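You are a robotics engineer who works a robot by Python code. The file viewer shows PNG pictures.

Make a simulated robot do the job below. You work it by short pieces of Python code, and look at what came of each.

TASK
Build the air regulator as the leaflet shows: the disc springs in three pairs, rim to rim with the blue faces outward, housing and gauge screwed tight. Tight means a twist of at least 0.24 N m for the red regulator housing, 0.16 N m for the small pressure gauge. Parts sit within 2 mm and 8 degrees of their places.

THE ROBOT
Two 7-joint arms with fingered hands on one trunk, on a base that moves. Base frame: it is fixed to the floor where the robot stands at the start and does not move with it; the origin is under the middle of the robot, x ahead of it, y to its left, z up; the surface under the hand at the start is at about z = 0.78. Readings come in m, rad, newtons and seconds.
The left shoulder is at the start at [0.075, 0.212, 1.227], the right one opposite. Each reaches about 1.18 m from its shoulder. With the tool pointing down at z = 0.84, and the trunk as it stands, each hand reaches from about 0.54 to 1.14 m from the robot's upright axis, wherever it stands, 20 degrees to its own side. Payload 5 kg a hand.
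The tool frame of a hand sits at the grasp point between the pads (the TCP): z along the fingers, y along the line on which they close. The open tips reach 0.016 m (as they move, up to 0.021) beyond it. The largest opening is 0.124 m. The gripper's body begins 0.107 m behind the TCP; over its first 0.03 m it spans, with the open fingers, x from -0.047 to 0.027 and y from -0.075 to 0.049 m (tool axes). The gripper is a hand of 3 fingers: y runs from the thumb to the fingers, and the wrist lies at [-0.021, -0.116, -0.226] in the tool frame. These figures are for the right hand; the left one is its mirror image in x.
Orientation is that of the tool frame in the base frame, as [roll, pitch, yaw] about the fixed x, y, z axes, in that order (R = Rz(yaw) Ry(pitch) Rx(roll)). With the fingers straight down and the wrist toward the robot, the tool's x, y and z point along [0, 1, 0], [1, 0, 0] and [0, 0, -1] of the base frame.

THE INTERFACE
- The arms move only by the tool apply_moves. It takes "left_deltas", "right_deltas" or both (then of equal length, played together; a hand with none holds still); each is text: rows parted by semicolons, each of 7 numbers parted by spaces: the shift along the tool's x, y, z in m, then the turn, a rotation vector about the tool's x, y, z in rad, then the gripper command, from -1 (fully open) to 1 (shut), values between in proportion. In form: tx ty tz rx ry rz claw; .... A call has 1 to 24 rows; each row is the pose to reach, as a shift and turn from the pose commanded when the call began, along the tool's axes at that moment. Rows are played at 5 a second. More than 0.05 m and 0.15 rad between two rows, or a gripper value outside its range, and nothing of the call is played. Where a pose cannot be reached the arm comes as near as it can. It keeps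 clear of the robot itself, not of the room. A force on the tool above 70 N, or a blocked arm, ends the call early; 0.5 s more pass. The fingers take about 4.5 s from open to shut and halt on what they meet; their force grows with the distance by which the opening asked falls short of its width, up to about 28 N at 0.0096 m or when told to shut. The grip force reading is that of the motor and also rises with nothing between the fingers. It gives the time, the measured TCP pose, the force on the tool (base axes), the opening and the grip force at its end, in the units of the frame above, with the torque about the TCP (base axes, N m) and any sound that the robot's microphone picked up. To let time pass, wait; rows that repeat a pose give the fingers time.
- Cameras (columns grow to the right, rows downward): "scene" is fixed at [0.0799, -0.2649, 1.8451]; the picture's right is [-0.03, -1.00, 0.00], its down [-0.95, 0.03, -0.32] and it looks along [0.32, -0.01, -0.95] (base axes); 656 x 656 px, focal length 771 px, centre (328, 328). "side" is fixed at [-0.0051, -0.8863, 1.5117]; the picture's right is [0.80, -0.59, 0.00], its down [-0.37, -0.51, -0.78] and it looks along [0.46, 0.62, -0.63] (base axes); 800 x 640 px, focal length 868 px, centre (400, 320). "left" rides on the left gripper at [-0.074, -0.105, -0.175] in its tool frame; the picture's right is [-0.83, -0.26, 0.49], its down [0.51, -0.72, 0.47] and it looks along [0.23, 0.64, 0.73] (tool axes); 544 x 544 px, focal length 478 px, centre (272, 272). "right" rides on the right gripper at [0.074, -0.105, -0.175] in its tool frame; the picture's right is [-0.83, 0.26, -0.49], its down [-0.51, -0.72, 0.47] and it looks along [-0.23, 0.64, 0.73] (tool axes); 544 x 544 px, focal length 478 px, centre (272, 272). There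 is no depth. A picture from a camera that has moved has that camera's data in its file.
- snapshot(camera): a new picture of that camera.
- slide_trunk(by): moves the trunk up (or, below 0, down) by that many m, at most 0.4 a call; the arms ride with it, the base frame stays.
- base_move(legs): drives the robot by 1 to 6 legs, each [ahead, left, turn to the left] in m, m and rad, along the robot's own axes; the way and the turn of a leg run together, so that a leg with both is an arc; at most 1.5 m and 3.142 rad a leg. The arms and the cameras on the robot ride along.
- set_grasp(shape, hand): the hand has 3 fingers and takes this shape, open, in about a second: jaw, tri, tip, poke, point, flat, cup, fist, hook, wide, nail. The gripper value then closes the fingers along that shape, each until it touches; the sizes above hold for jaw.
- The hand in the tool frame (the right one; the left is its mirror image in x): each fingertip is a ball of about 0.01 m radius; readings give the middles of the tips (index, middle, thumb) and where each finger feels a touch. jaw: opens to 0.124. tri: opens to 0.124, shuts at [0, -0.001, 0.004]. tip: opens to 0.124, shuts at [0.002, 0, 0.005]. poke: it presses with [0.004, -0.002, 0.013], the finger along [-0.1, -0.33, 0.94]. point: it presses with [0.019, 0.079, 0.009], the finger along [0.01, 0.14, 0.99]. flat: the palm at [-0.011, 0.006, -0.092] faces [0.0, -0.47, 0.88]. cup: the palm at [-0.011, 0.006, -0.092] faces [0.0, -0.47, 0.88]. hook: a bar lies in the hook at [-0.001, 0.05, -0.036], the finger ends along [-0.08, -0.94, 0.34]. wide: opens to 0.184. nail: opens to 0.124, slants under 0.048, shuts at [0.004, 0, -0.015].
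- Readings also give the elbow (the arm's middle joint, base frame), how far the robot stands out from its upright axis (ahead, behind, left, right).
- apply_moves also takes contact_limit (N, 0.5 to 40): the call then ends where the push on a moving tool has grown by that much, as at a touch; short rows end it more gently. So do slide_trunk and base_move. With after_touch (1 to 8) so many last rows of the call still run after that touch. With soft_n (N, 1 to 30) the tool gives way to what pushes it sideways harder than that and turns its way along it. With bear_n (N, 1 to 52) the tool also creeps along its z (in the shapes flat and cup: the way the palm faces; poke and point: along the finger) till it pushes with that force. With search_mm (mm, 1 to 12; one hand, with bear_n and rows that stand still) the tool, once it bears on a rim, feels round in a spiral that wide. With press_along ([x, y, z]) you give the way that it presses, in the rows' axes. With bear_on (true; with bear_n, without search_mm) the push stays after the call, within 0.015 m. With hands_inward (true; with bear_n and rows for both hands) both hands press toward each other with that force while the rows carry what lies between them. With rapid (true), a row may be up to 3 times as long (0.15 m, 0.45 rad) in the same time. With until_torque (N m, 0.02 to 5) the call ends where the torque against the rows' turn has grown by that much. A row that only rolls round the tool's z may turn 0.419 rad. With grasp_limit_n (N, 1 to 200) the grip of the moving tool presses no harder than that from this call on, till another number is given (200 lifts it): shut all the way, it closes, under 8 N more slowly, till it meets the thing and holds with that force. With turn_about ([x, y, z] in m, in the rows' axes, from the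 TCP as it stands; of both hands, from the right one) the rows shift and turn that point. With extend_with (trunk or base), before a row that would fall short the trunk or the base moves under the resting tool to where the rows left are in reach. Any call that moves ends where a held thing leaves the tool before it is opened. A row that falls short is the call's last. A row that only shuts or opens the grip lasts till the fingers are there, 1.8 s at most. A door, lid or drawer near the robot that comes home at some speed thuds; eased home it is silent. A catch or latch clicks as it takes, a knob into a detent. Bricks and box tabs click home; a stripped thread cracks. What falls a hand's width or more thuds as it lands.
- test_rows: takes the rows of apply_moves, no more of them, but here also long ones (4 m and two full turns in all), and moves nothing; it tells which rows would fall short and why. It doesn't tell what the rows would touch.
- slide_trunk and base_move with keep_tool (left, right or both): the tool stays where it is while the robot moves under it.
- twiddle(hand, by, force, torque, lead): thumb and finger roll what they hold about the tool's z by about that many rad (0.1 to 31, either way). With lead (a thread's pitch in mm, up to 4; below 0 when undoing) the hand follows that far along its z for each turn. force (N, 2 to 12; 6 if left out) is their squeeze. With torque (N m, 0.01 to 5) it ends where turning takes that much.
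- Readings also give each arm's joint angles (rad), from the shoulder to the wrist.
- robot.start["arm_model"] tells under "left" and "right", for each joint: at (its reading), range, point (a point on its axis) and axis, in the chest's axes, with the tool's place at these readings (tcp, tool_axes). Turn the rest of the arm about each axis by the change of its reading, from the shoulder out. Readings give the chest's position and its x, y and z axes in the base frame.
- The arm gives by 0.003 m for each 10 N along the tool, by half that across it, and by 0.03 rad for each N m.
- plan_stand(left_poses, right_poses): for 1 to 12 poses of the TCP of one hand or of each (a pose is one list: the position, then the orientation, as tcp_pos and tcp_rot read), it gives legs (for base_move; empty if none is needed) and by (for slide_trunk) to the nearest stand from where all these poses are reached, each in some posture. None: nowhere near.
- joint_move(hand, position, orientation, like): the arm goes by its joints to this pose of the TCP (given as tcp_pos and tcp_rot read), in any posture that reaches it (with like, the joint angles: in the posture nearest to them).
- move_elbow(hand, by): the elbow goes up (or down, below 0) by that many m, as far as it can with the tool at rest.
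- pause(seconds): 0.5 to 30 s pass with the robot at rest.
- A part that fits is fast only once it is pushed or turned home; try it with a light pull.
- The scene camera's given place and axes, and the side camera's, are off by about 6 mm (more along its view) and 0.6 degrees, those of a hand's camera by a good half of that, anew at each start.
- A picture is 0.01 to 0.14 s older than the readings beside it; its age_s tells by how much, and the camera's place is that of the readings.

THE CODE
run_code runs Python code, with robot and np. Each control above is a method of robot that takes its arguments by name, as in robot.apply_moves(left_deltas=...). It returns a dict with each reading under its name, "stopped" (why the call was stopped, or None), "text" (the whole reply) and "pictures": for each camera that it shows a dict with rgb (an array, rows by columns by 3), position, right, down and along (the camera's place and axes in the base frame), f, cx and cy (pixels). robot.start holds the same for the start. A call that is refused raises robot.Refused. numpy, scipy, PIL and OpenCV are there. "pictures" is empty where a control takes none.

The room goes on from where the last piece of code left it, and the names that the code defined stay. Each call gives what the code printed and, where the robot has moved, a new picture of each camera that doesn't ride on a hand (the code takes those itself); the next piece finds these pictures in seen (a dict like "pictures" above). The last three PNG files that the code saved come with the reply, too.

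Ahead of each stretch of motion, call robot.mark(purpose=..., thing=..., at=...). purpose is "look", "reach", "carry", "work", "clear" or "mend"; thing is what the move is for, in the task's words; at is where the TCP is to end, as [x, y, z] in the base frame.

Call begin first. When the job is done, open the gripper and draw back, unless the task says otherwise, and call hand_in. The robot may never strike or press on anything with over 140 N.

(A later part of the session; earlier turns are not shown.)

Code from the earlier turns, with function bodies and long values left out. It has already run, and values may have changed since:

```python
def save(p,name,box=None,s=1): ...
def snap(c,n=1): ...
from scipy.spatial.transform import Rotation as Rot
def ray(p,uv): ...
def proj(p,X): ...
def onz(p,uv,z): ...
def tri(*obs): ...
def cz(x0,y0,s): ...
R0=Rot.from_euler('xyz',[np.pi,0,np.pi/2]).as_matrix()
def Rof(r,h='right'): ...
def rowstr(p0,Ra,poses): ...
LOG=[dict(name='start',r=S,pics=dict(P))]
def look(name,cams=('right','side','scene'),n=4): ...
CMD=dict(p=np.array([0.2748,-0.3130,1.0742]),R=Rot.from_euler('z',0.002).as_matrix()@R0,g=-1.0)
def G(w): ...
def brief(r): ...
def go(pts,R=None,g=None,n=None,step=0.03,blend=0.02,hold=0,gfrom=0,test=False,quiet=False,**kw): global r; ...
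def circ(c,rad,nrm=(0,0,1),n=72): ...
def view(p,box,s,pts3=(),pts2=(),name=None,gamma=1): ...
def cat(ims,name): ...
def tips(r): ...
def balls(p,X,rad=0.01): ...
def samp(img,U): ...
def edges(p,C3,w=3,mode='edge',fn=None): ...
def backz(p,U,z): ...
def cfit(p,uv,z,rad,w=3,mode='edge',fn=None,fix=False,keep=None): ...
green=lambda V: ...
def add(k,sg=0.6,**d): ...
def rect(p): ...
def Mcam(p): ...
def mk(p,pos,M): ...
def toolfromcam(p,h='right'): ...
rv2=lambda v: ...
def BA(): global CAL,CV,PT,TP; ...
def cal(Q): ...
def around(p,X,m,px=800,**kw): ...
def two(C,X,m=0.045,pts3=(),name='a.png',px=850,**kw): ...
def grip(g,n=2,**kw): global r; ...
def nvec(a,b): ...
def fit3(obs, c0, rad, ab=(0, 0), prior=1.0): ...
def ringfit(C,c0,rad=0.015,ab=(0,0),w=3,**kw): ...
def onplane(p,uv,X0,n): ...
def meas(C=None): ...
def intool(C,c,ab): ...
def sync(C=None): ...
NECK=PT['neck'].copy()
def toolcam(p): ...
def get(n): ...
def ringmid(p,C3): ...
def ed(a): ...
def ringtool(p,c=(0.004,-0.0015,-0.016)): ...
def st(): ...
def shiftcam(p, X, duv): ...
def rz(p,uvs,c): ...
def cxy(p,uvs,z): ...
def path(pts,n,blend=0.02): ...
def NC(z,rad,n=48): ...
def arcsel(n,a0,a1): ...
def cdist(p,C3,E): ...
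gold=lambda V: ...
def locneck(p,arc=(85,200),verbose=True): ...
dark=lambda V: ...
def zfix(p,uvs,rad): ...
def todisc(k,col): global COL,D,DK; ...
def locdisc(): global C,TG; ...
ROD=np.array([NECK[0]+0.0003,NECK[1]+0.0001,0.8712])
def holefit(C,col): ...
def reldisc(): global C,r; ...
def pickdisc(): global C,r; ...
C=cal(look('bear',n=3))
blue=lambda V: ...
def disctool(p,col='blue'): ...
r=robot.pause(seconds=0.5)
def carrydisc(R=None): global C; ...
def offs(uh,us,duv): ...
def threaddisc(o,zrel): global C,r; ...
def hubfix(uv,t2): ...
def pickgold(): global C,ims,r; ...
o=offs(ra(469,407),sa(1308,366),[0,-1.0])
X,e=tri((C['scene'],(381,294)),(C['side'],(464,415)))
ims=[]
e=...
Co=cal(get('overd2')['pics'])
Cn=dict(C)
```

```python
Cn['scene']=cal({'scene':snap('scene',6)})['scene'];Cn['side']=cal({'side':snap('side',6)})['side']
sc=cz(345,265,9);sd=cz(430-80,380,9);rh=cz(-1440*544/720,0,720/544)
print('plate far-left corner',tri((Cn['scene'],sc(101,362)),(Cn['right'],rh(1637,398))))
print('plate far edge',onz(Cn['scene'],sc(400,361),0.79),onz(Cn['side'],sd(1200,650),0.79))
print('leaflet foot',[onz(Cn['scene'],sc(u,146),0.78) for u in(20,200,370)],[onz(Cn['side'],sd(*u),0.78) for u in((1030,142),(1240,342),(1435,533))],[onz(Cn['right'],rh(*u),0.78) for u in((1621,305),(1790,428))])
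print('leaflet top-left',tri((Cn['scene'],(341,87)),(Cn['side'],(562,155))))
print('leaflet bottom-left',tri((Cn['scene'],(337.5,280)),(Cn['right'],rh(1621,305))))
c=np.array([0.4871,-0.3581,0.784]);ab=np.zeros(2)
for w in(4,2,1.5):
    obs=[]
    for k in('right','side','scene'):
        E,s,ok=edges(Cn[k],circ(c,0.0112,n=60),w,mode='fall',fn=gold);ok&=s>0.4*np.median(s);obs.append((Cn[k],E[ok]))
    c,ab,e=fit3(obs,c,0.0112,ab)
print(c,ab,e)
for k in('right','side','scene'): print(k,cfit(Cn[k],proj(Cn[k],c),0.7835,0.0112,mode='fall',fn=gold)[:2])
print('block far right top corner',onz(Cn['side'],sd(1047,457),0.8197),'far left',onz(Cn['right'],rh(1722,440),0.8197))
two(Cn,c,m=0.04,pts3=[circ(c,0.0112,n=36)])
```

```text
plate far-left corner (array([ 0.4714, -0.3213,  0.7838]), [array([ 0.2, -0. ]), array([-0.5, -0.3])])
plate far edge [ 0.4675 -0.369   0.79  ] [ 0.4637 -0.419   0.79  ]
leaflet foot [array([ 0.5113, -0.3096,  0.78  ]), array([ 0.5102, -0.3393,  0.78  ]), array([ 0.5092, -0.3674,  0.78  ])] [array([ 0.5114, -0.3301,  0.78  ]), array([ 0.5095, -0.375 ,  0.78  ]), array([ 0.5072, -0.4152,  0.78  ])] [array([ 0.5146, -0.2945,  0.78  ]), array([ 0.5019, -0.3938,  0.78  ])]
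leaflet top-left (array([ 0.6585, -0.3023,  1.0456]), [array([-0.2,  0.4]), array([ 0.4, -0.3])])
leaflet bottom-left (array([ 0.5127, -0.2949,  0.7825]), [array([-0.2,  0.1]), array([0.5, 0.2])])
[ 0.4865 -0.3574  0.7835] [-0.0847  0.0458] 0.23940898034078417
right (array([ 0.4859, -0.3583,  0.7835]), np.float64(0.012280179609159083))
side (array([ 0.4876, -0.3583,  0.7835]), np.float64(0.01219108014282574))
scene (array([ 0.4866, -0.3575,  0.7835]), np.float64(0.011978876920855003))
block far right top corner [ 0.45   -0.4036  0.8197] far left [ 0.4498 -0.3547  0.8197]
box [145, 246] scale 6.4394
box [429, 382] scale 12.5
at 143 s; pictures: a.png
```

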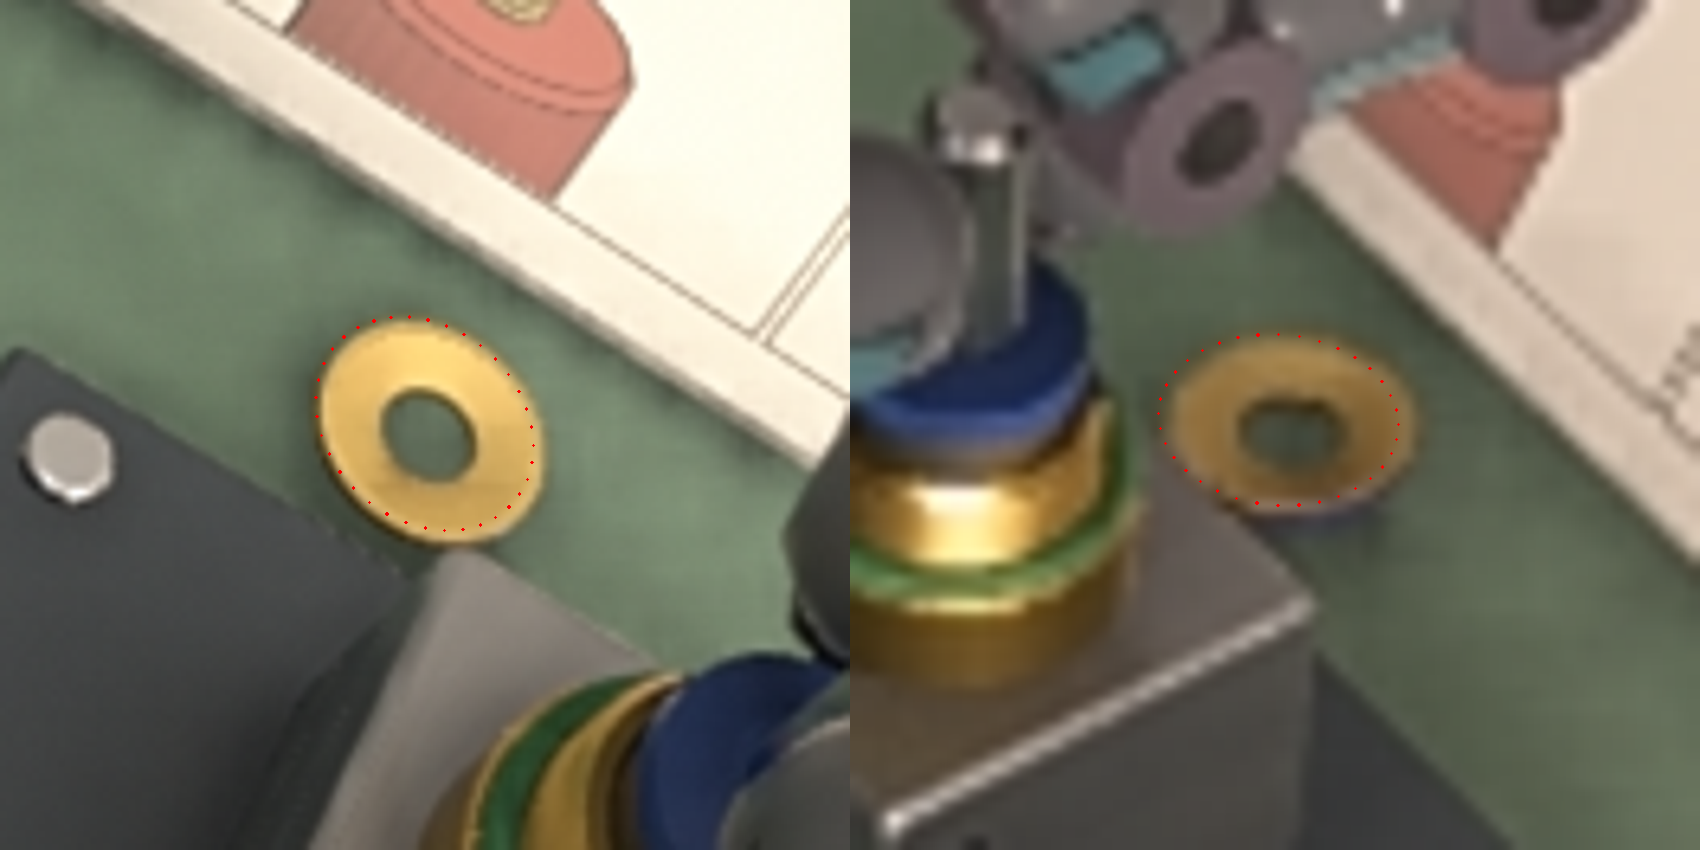

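```python
DG=np.array([0.4866,-0.3580,0.7835])
for n in ['nail','nail2','atring2','ringgrip2','ringlift2','atring3','ringgrip3','ringlift3','ringgrip4','ringover','ringon','gripd4','gripd3','bear']:
    e=get(n);q=e['r'];print(n,q['right_tcp_pos'],q['right_tcp_rot'],q['right_gripper_width'],q['right_gripper_force'],q['right_ft_force'],q['right_fingertips'][::2],q.get('right_touch'))
cat([view(get(n)['pics']['right'],(235,285,335,415),4,gamma=0.6) for n in ['nail2','atring3','ringgrip4','ringover','atd2']],'a.png')
for yaw in(88,-92):
    Rg=rv2([0,-0.10,0])@rv2([0,0,np.radians(yaw)])@rv2([0,-0.02,0])@R0
    T=np.array([DG[0],DG[1],0.780])-Rg@[0.004,-0.001,-0.005]
    print(yaw,T,robot.test_rows(right_deltas=rowstr(CMD['p'],CMD['R'],[(CMD['p']+[0,0,0.035],CMD['R'],0.5),(T+[0,0,0.1],Rg,0.5),(T,Rg,0.5)]))['text'])
```

```text
nail [0.4039, -0.2365, 0.8304] [3.139, 0.0, 1.573] 0.0493 6.3 [0.2, 0.6, -0.3] [[0.0025, 0.0331, -0.0142], [0.0029, -0.0355, -0.015]] None
nail2 [0.4039, -0.2365, 0.8304] [3.139, 0.0, 1.573] 0.0493 6.3 [0.2, 0.6, -0.3] [[0.0025, 0.0331, -0.0142], [0.0029, -0.0355, -0.015]] None
atring2 [0.4063, -0.235, 0.7818] [3.139, 0.0, 1.573] 0.0403 0.0 [0.3, 0.2, 0.0] [[0.0049, 0.0295, -0.0147], [0.0032, -0.0315, -0.0169]] None
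ringgrip2 [0.4064, -0.2365, 0.7828] [3.139, 0.0, 1.573] 0.0264 4.1 [-0.4, 0.6, 0.5] [[0.0058, 0.0217, -0.0145], [0.0029, -0.0257, -0.017]] [[0.004, 0.0147, -0.0167], None, [0.0041, -0.0177, -0.008]]
ringlift2 [0.4055, -0.236, 0.7846] [3.139, 0.0, 1.573] 0.0183 0.1 [-0.3, 0.4, -0.5] [[0.0054, 0.0167, -0.0142], [0.0027, -0.0219, -0.0171]] None
atring3 [0.4106, -0.2371, 0.7803] [3.095, 0.002, 1.569] 0.0372 0.2 [-0.2, -0.4, 0.6] [[0.004, 0.029, -0.0139], [0.0033, -0.0286, -0.017]] None
ringgrip3 [0.4085, -0.2365, 0.7796] [3.095, 0.002, 1.569] 0.0295 1.4 [-0.5, 0.7, 0.0] [[0.0044, 0.0247, -0.015], [0.0032, -0.0268, -0.0163]] [[0.0043, 0.0159, -0.0153], None, [0.0033, -0.02, -0.0126]]
ringlift3 [0.4089, -0.2363, 0.7923] [3.095, 0.002, 1.569] 0.0294 1.9 [0.2, 0.1, 0.3] [[0.0044, 0.0247, -0.015], [0.0032, -0.0268, -0.0163]] [[0.0044, 0.0157, -0.0142], None, [0.0027, -0.017, -0.0159]]
ringgrip4 [0.4108, -0.2383, 0.7838] [3.095, 0.002, 1.569] 0.028 4.8 [0.5, 0.0, -0.1] [[0.0054, 0.0238, -0.014], [0.0031, -0.0246, -0.0169]] [[0.0037, 0.0154, -0.0138], None, [0.0043, -0.0173, -0.0161]]
ringover [0.4313, -0.3824, 0.8299] [3.095, 0.002, 1.569] 0.028 5.1 [-0.1, -0.4, 0.4] [[0.0054, 0.0238, -0.014], [0.0031, -0.0246, -0.0169]] [[0.0036, 0.0156, -0.0145], None, [0.0047, -0.0163, -0.0153]]
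ringon [0.4306, -0.3812, 0.8246] [3.095, 0.002, 1.569] 0.028 5.3 [0.5, 0.0, 0.8] [[0.0041, 0.0243, -0.0144], [0.0031, -0.0246, -0.0169]] [[0.0035, 0.0151, -0.014], None, [0.0033, -0.0166, -0.0139]]
gripd4 [0.4155, -0.154, 0.7806] [3.084, -0.001, 1.574] 0.0186 5.8 [-0.1, -0.8, 0.9] [[0.0043, 0.0173, -0.015], [0.0031, -0.0219, -0.0165]] [[0.0049, 0.0095, -0.0149], None, [0.0037, -0.0151, -0.0138]]
gripd3 [0.4173, -0.1146, 0.7817] [3.093, -0.003, 1.574] 0.0173 5.2 [1.0, -0.2, 0.1] [[0.0063, 0.0174, -0.015], [0.003, -0.021, -0.017]] [[0.0049, 0.01, -0.014], None, [0.0047, -0.0132, -0.0131]]
bear [0.4155, -0.1162, 0.7799] [3.131, -0.006, 1.575] 0.0293 0.1 [0.8, -0.8, 3.4] [[0.0043, 0.0243, -0.0153], [0.0033, -0.0262, -0.0158]] [[0.009, 0.0182, -0.006], None, None]
88 [ 0.4911 -0.357   0.7754] every row is in reach
right fingertips at the last pose, as now bent (base frame): [[0.484, -0.346, 0.788], [0.498, -0.363, 0.833], [0.487, -0.373, 0.79]]
-92 [ 0.4831 -0.359   0.7746] every row is in reach
right fingertips at the last pose, as now bent (base frame): [[0.488, -0.37, 0.788], [0.465, -0.354, 0.83], [0.484, -0.344, 0.79]]
at 143 s; pictures: scene, side, a.png
```

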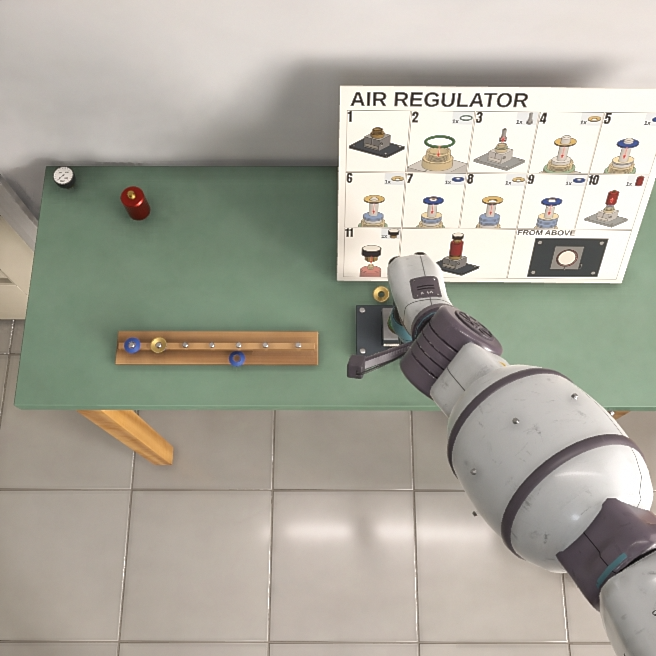

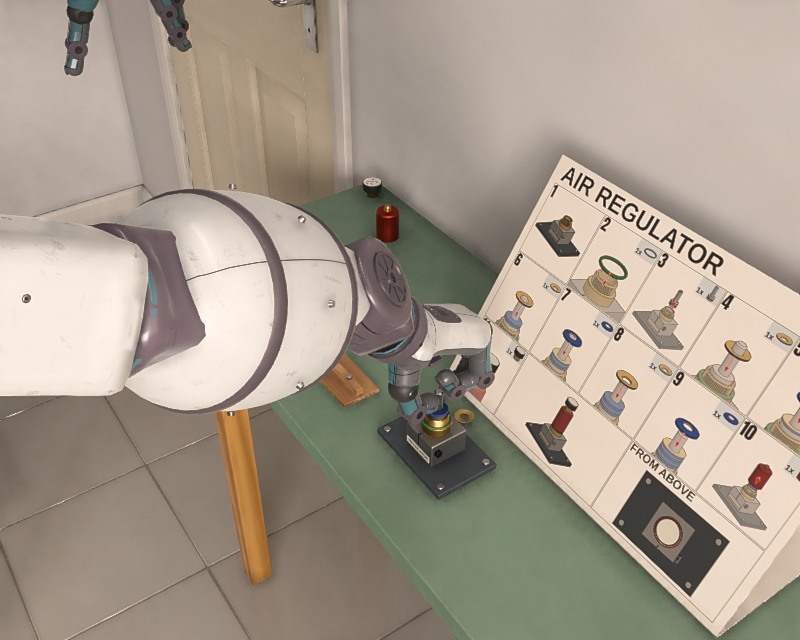

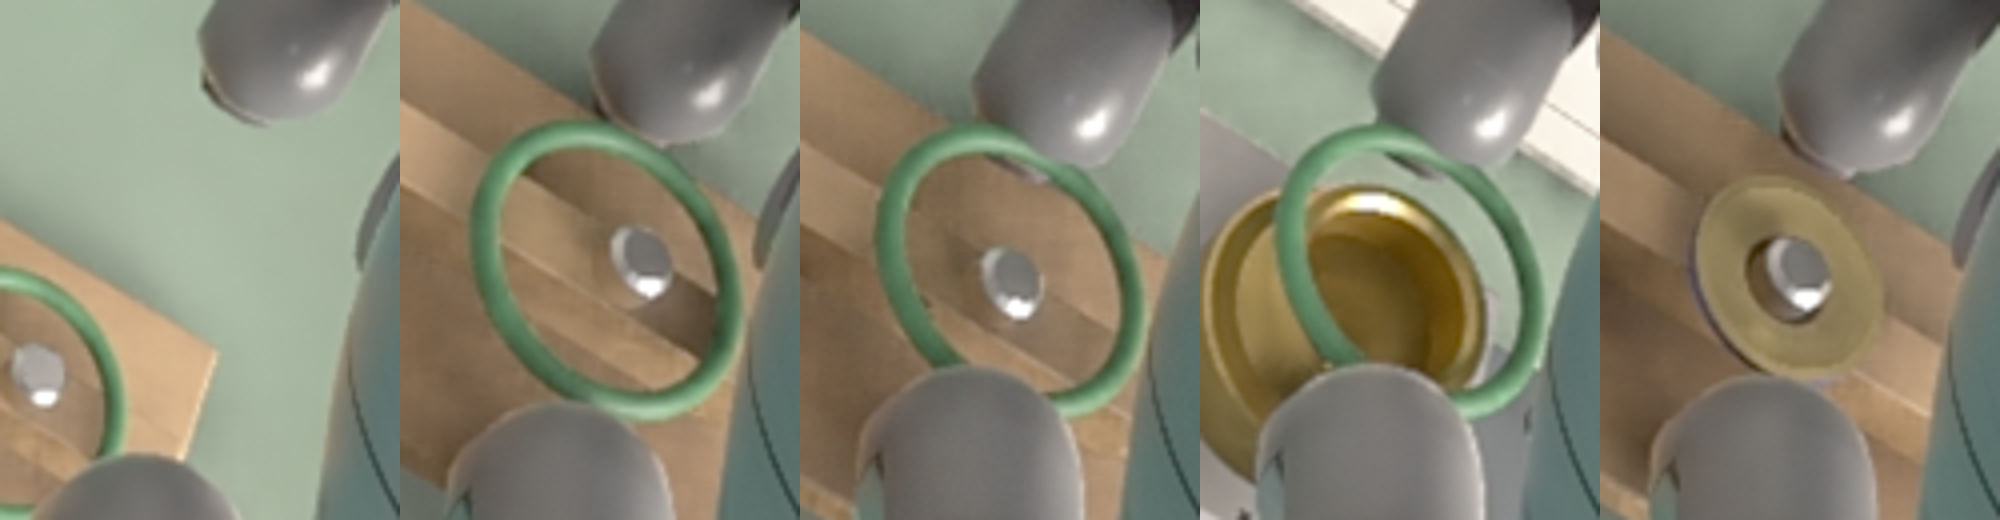

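```python
RG=rv2([0,-0.10,0])@rv2([0,0,np.radians(92)])@rv2([0,-0.03,0])@R0
NP=np.array([0.004,-0.0015,-0.0062])
TGm=np.array([DG[0],DG[1],0.7805])-RG@NP
robot.mark(purpose='mend',thing='fallen disc spring, gold face up',at=TGm.tolist())
C=cal(look('pre',cams=('right',),n=1));sync(C);CMD['p']=(CMD['p']+Cn['right']['tool'][0])/2;print(CMD)
r=robot.apply_moves(right_deltas='0 0 0 0 0 0 %.5f'%G(0.033));CMD['g']=G(0.033);st()
p=CMD['p'].copy()
# rise straight first, then turn on the way
pts=np.array([p,[p[0],p[1],0.886],[TGm[0]-0.010,TGm[1],0.886],TGm+[-0.0015,0,0.015]])
X,s=path(pts,24,0.012);rv=Rot.from_matrix(CMD['R'].T@RG).as_rotvec();u=np.clip((np.arange(1,25)-4)/14,0,1);u=0.6*u+0.4*(3*u*u-2*u**3)
rows=rowstr(p,CMD['R'],[(X[i],CMD['R']@rv2(rv*u[i]),CMD['g']) for i in range(24)])
print(np.c_[X,u*np.linalg.norm(rv)]);print(robot.test_rows(right_deltas=rows)['text'])
```

```text
{'p': array([ 0.4318, -0.3816,  0.849 ]), 'R': array([[-0.0012,  0.999 ,  0.0456],
       [ 1.    ,  0.0013, -0.0029],
       [-0.003 ,  0.0456, -0.999 ]]), 'g': 1}
144.4 0.0331 0.1 [[0.0043, 0.0258, -0.0141], [-0.013, -0.0041, -0.0574], [0.0018, -0.0278, -0.0154]] None [-0.22, 0.23, 0.23] None
[[ 0.4318 -0.3816  0.8507  0.    ]
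 [ 0.4318 -0.3816  0.856   0.    ]
 [ 0.4318 -0.3816  0.8644  0.    ]
 [ 0.4318 -0.3816  0.8731  0.    ]
 [ 0.4326 -0.3812  0.8811  0.0782]
 [ 0.4367 -0.3791  0.8853  0.1732]
 [ 0.4439 -0.3754  0.886   0.2823]
 [ 0.4517 -0.3714  0.886   0.4027]
 [ 0.4595 -0.3673  0.886   0.5314]
 [ 0.4673 -0.3633  0.886   0.6658]
 [ 0.4748 -0.3595  0.8856  0.803 ]
 [ 0.4801 -0.3569  0.8825  0.9402]
 [ 0.482  -0.3562  0.8751  1.0746]
 [ 0.4829 -0.3562  0.8664  1.2034]
 [ 0.4836 -0.3562  0.8577  1.3237]
 [ 0.4844 -0.3562  0.8489  1.4328]
 [ 0.4852 -0.3562  0.8402  1.5279]
 [ 0.486  -0.3562  0.8314  1.6061]
 [ 0.4867 -0.3562  0.8226  1.6061]
 [ 0.4875 -0.3562  0.8139  1.6061]
 [ 0.4883 -0.3562  0.8051  1.6061]
 [ 0.489  -0.3562  0.7968  1.6061]
 [ 0.4895 -0.3562  0.7915  1.6061]
 [ 0.4896 -0.3562  0.7898  1.6061]]
every row is in reach
right fingertips at the last pose, as now bent (base frame): [[0.483, -0.331, 0.804], [0.497, -0.361, 0.848], [0.487, -0.385, 0.805]]
at 144 s; pictures: scene, side
```

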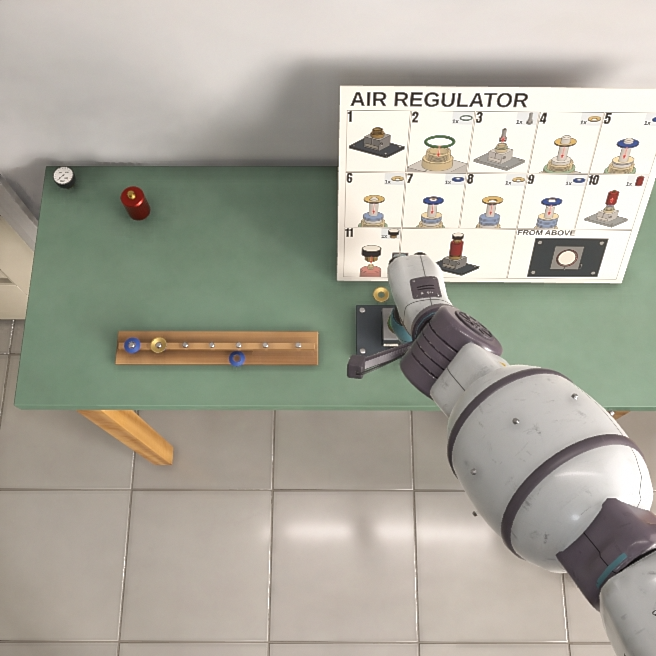

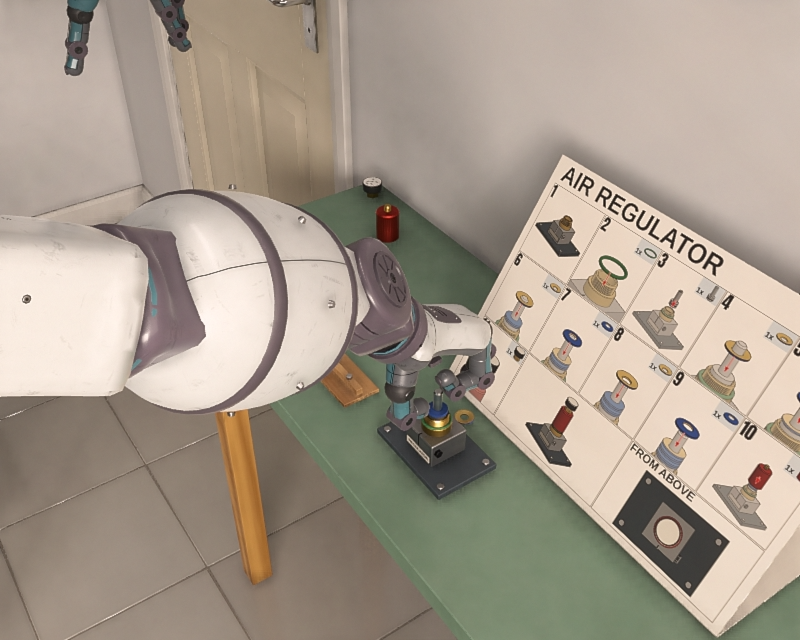

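```python
r=robot.apply_moves(right_deltas=rows);CMD.update(p=pts[-1].copy(),R=RG);brief(r)
C=cal(look('atg',n=4));t,R=C['right']['tool'];print('tool',t,'cmd',CMD['p'],'rot err',Rot.from_matrix(RG.T@R).as_rotvec(),Rot.from_matrix(RG.T@Rof(r)).as_rotvec())
cat([view(C['right'],(0,0,544,544),850/544,gamma=0.7),around(C['right'],DG,0.04,850,pts3=[circ(DG,0.0114,n=36)],gamma=0.7)],'a.png')
around(C['side'],DG,0.08,850,gamma=0.7,name='b.png')
```

```text
clock: 149.7
right_tcp_pos: [0.4897, -0.356, 0.7894]
right_tcp_rot: [3.109, 0.103, -3.109]
right_ft_force: [-0.2, 0.3, -0.5]
right_moment: [0.0, 0.01, -0.01]
right_gripper_width: 0.0331
right_gripper_force: 0.0
right_shape: nail
right_fingertips: [[0.0043, 0.0258, -0.0141], [-0.013, -0.0041, -0.0574], [0.0019, -0.0267, -0.0155]]
right_joint angles: [-1.011, 2.096, 0.923, 1.178, 2.639, -1.091, -1.988]
right_elbow: [0.1017, -0.4587, 1.2223]
right joints allow a turn about the tool's z of: [1.745, -1.571]
chest position: [-0.1809, 0.1479, 1.2359]
tool [ 0.4906 -0.3567  0.7883] cmd [ 0.4896 -0.3562  0.7898] rot err [-0.004  -0.0045  0.0005] [-0.0058 -0.0031  0.0024]
box [176, 278] scale 4.7753
box [396, 348] scale 6.25
at 150 s; pictures: scene, side, a.png, b.png
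```

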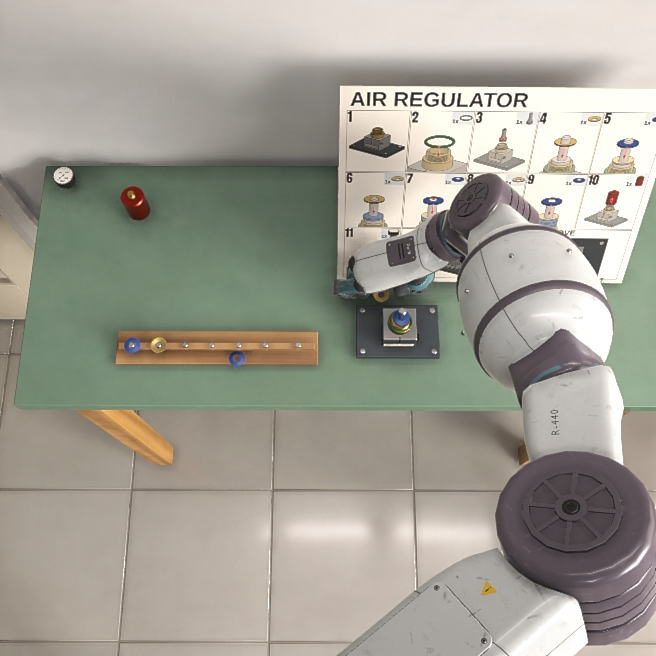

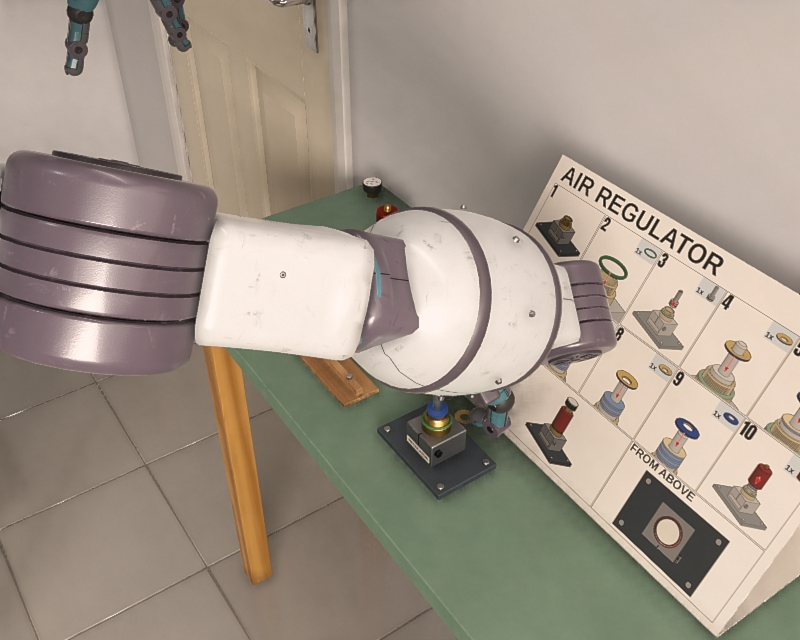

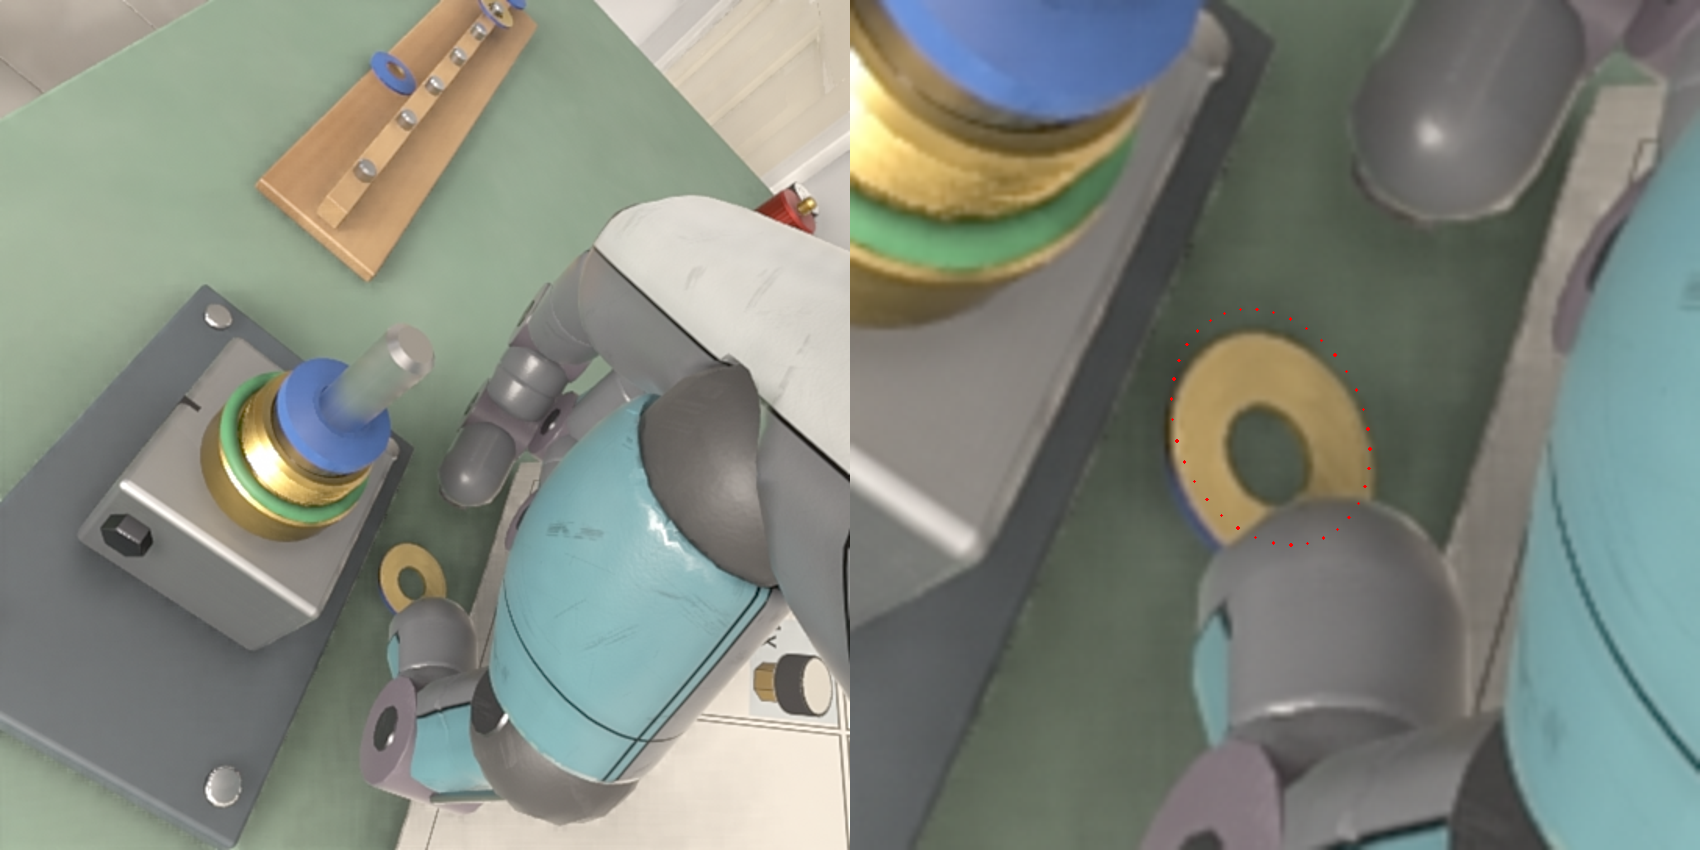

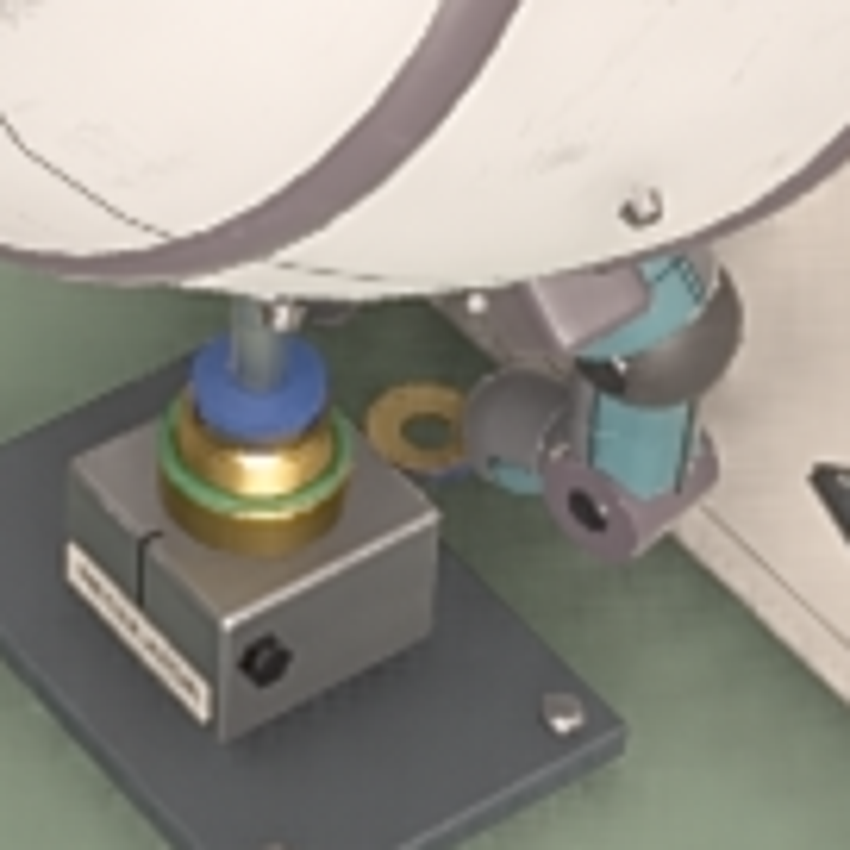

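```python
p=locneck(C['right'],arc=(200,300));t,R=p['tool']
keep=lambda E:E[:,1]<379
c,rad,E,res=cfit(p,(263.5,372),0.7835,0.0114,w=4,mode='fall',fn=gold,keep=keep);print(c,rad,res)
c2,rad2,E2,res2=cfit(p,(263.5,372),0.7835,0.0114,w=3,keep=keep);print(c2,rad2,res2)
print(tri((p,proj(p,c)),(Cn['right'],proj(Cn['right'],[0.4859,-0.3583,0.7835])),(Cn['side'],proj(Cn['side'],[0.4876,-0.3583,0.7835])),(Cn['scene'],proj(Cn['scene'],[0.4866,-0.3575,0.7835]))))
print('disc in tool',R.T@(c-t),'nail point',t+R@NP)
view(p,(110,190,350,430),4,pts3=[circ(ROD,0.0034,n=24),circ([*NECK[:2],0.8198],0.0169),circ(c,rad,n=36)],gamma=0.7,name='a.png')
```

```text
loc shift [2.2219 4.0937] res 0.09 34 tool [ 0.4892 -0.356   0.7885] vs cmd [-0.0004  0.0001 -0.0012]
[ 0.4865 -0.3595  0.7835] 0.01211015699108846 0.060821400404711956
[ 0.4865 -0.3596  0.7835] 0.011499646298678461 0.05040634884945737
(array([ 0.4873, -0.3582,  0.7824]), [array([ 0.8, -0.8]), array([-0.2, -1. ]), array([-0.3,  0.7]), array([ 0.4, -0.2])])
disc in tool [ 0.0034 -0.0035  0.0046] nail point [ 0.4847 -0.3579  0.7942]
at 150 s; pictures: a.png
```

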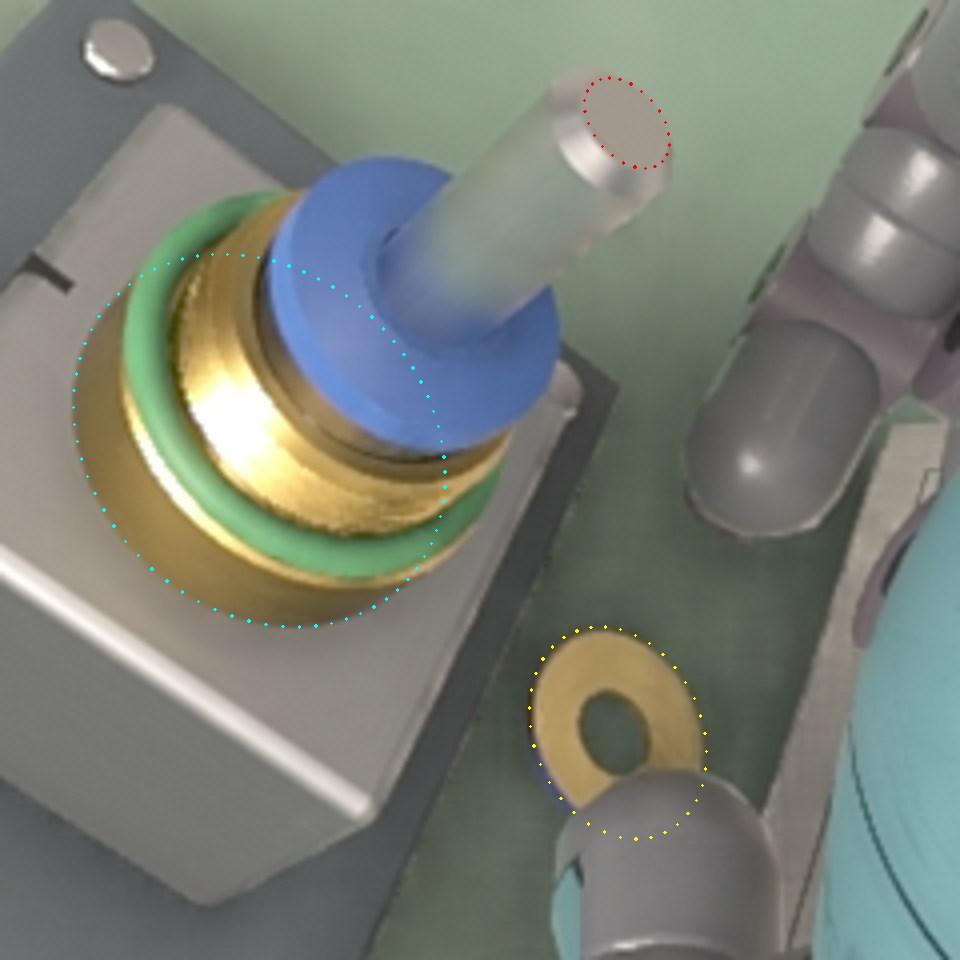

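```python
go([CMD['p']+[0.0020,-0.0011,-0.0125]],n=5,contact_limit=3,quiet=True);st();print(r['right_ft_force'])
if not r['stopped']:
    r=robot.apply_moves(right_deltas='; '.join(['0 0 0 0 0 0 %.5f'%CMD['g']]*4),bear_n=3);brief(r)
C=cal(look('bearg',n=3));sync(C);print(C['right']['tool'][0])
two(C,DG,m=0.045,gamma=0.7)
```

```text
cmd [ 0.4916 -0.3573  0.7773] meas-cmd [ 0.0003  0.0006 -0.0004]
151.1 0.0331 0.2 [[0.0043, 0.0258, -0.0141], [-0.013, -0.0041, -0.0574], [0.0019, -0.0267, -0.0155]] None None None
[0.5, -0.1, 0.2]
clock: 152.1
right_tcp_pos: [0.4908, -0.3568, 0.7756]
right_tcp_rot: [3.109, 0.103, -3.109]
right_ft_force: [-0.5, 0.3, 1.6]
right_mean force: [-0.04, 0.03, 1.01]
right_moment: [0.06, 0.05, 0.01]
right_gripper_width: 0.0337
right_gripper_force: 0.0
right_shape: nail
right_fingertips: [[0.0045, 0.0256, -0.0154], [-0.013, -0.0041, -0.0574], [0.0019, -0.0267, -0.0155]]
right_touch: [[0.0091, 0.0203, -0.0043], -, -]
right_joint angles: [-1.042, 2.112, 0.932, 1.15, 2.655, -1.087, -2.011]
right_elbow: [0.1122, -0.4585, 1.2159]
right joints allow a turn about the tool's z of: [1.745, -1.571]
chest position: [-0.181, 0.1481, 1.236]
[ 0.4925 -0.3572  0.7748]
box [175, 249] scale 4.0476
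box [426, 378] scale 11.1842
at 152 s; pictures: scene, side, a.png
```

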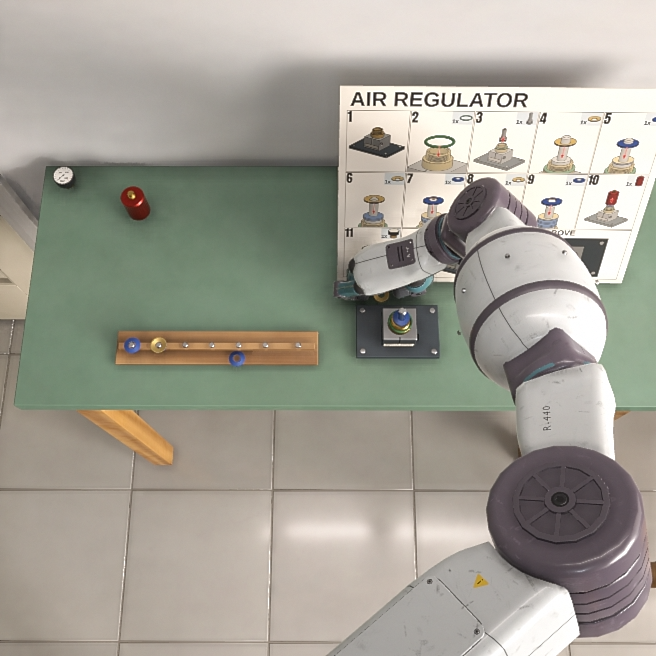

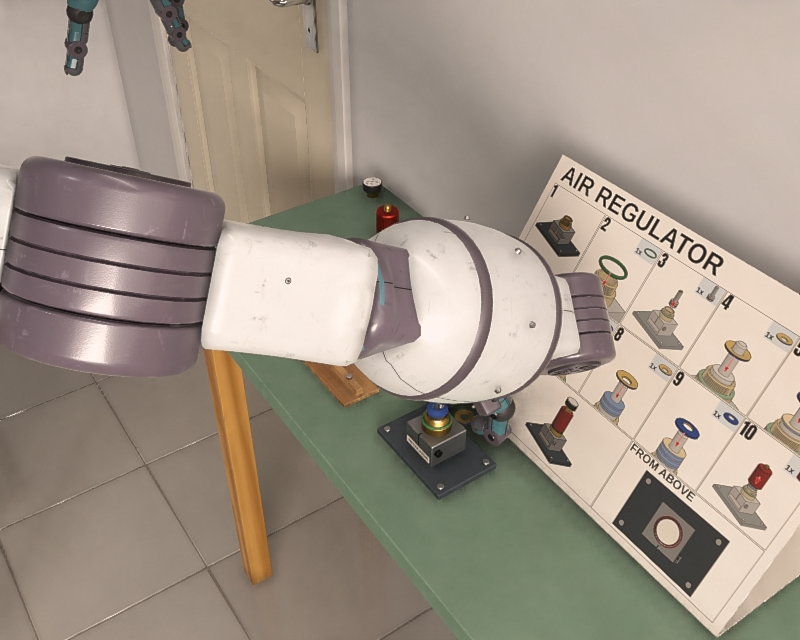

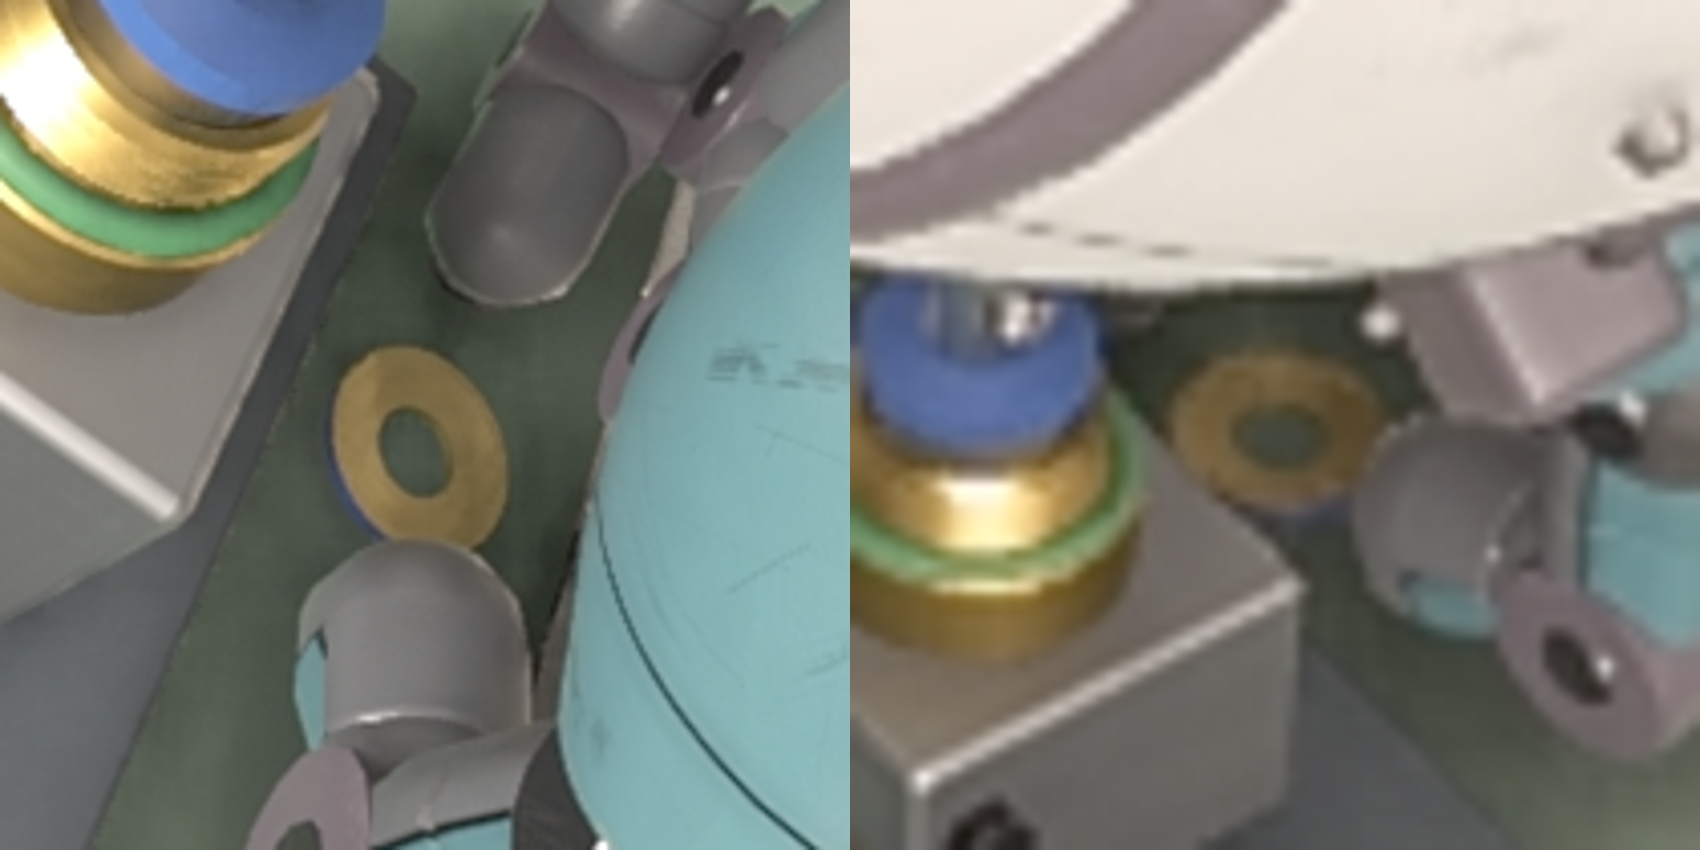

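```python
p=locneck(C['right'],arc=(200,300));t,R=p['tool']
c,rad,E,res=cfit(p,proj(p,[0.4865,-0.3595,0.7835]),0.783,0.0114,w=3,keep=lambda E:E[:,1]<378);dt=R.T@(c-t);print(c,rad,dt,'nail corner z',(t+R@[0.009,0.0203,-0.005])[2])
if abs(dt[0]-0.0037)<0.0016:
    r=robot.apply_moves(right_deltas='; '.join(['0 0 0 0 0 0 %.5f'%CMD['g']]*3+['0 0 0 0 0 0 1']*2),bear_n=3.5,grasp_limit_n=5);CMD['g']=1;brief(r)
    C=cal(look('gripg',n=3));sync(C);print(C['right']['tool'][0])
    two(C,DG,m=0.035,gamma=0.6)
```

```text
loc shift [1.0849 3.9836] res 0.1 34 tool [ 0.4915 -0.3564  0.7752] vs cmd [-0.0002  0.0006  0.    ]
[ 0.4868 -0.3591  0.783 ] 0.011535351757170667 [ 0.0039 -0.0023 -0.0083] nail corner z 0.7799232137482375
clock: 154.6
right_tcp_pos: [0.492, -0.3575, 0.7765]
right_tcp_rot: [3.116, 0.103, -3.106]
right_ft_force: [-0.6, 0.4, 4.5]
right_mean force: [0.35, 0.75, 3.59]
right_moment: [0.05, 0.05, 0.01]
right_gripper_width: 0.0133
right_gripper_force: 4.7
right_shape: nail
right_fingertips: [[0.0047, 0.0162, -0.0144], [-0.0127, -0.0042, -0.0661], [0.002, -0.0203, -0.0166]]
right_touch: [[0.0046, 0.0094, -0.0052], -, [-0.0006, -0.0132, -0.0056]]
right_joint angles: [-1.037, 2.11, 0.929, 1.155, 2.646, -1.082, -2.004]
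right_elbow: [0.1096, -0.4566, 1.2162]
right joints allow a turn about the tool's z of: [1.745, -1.571]
chest position: [-0.183, 0.1482, 1.2373]
[ 0.4911 -0.3575  0.7766]
box [199, 276] scale 5.2469
box [434, 386] scale 14.1667
at 155 s; pictures: scene, side, a.png
```

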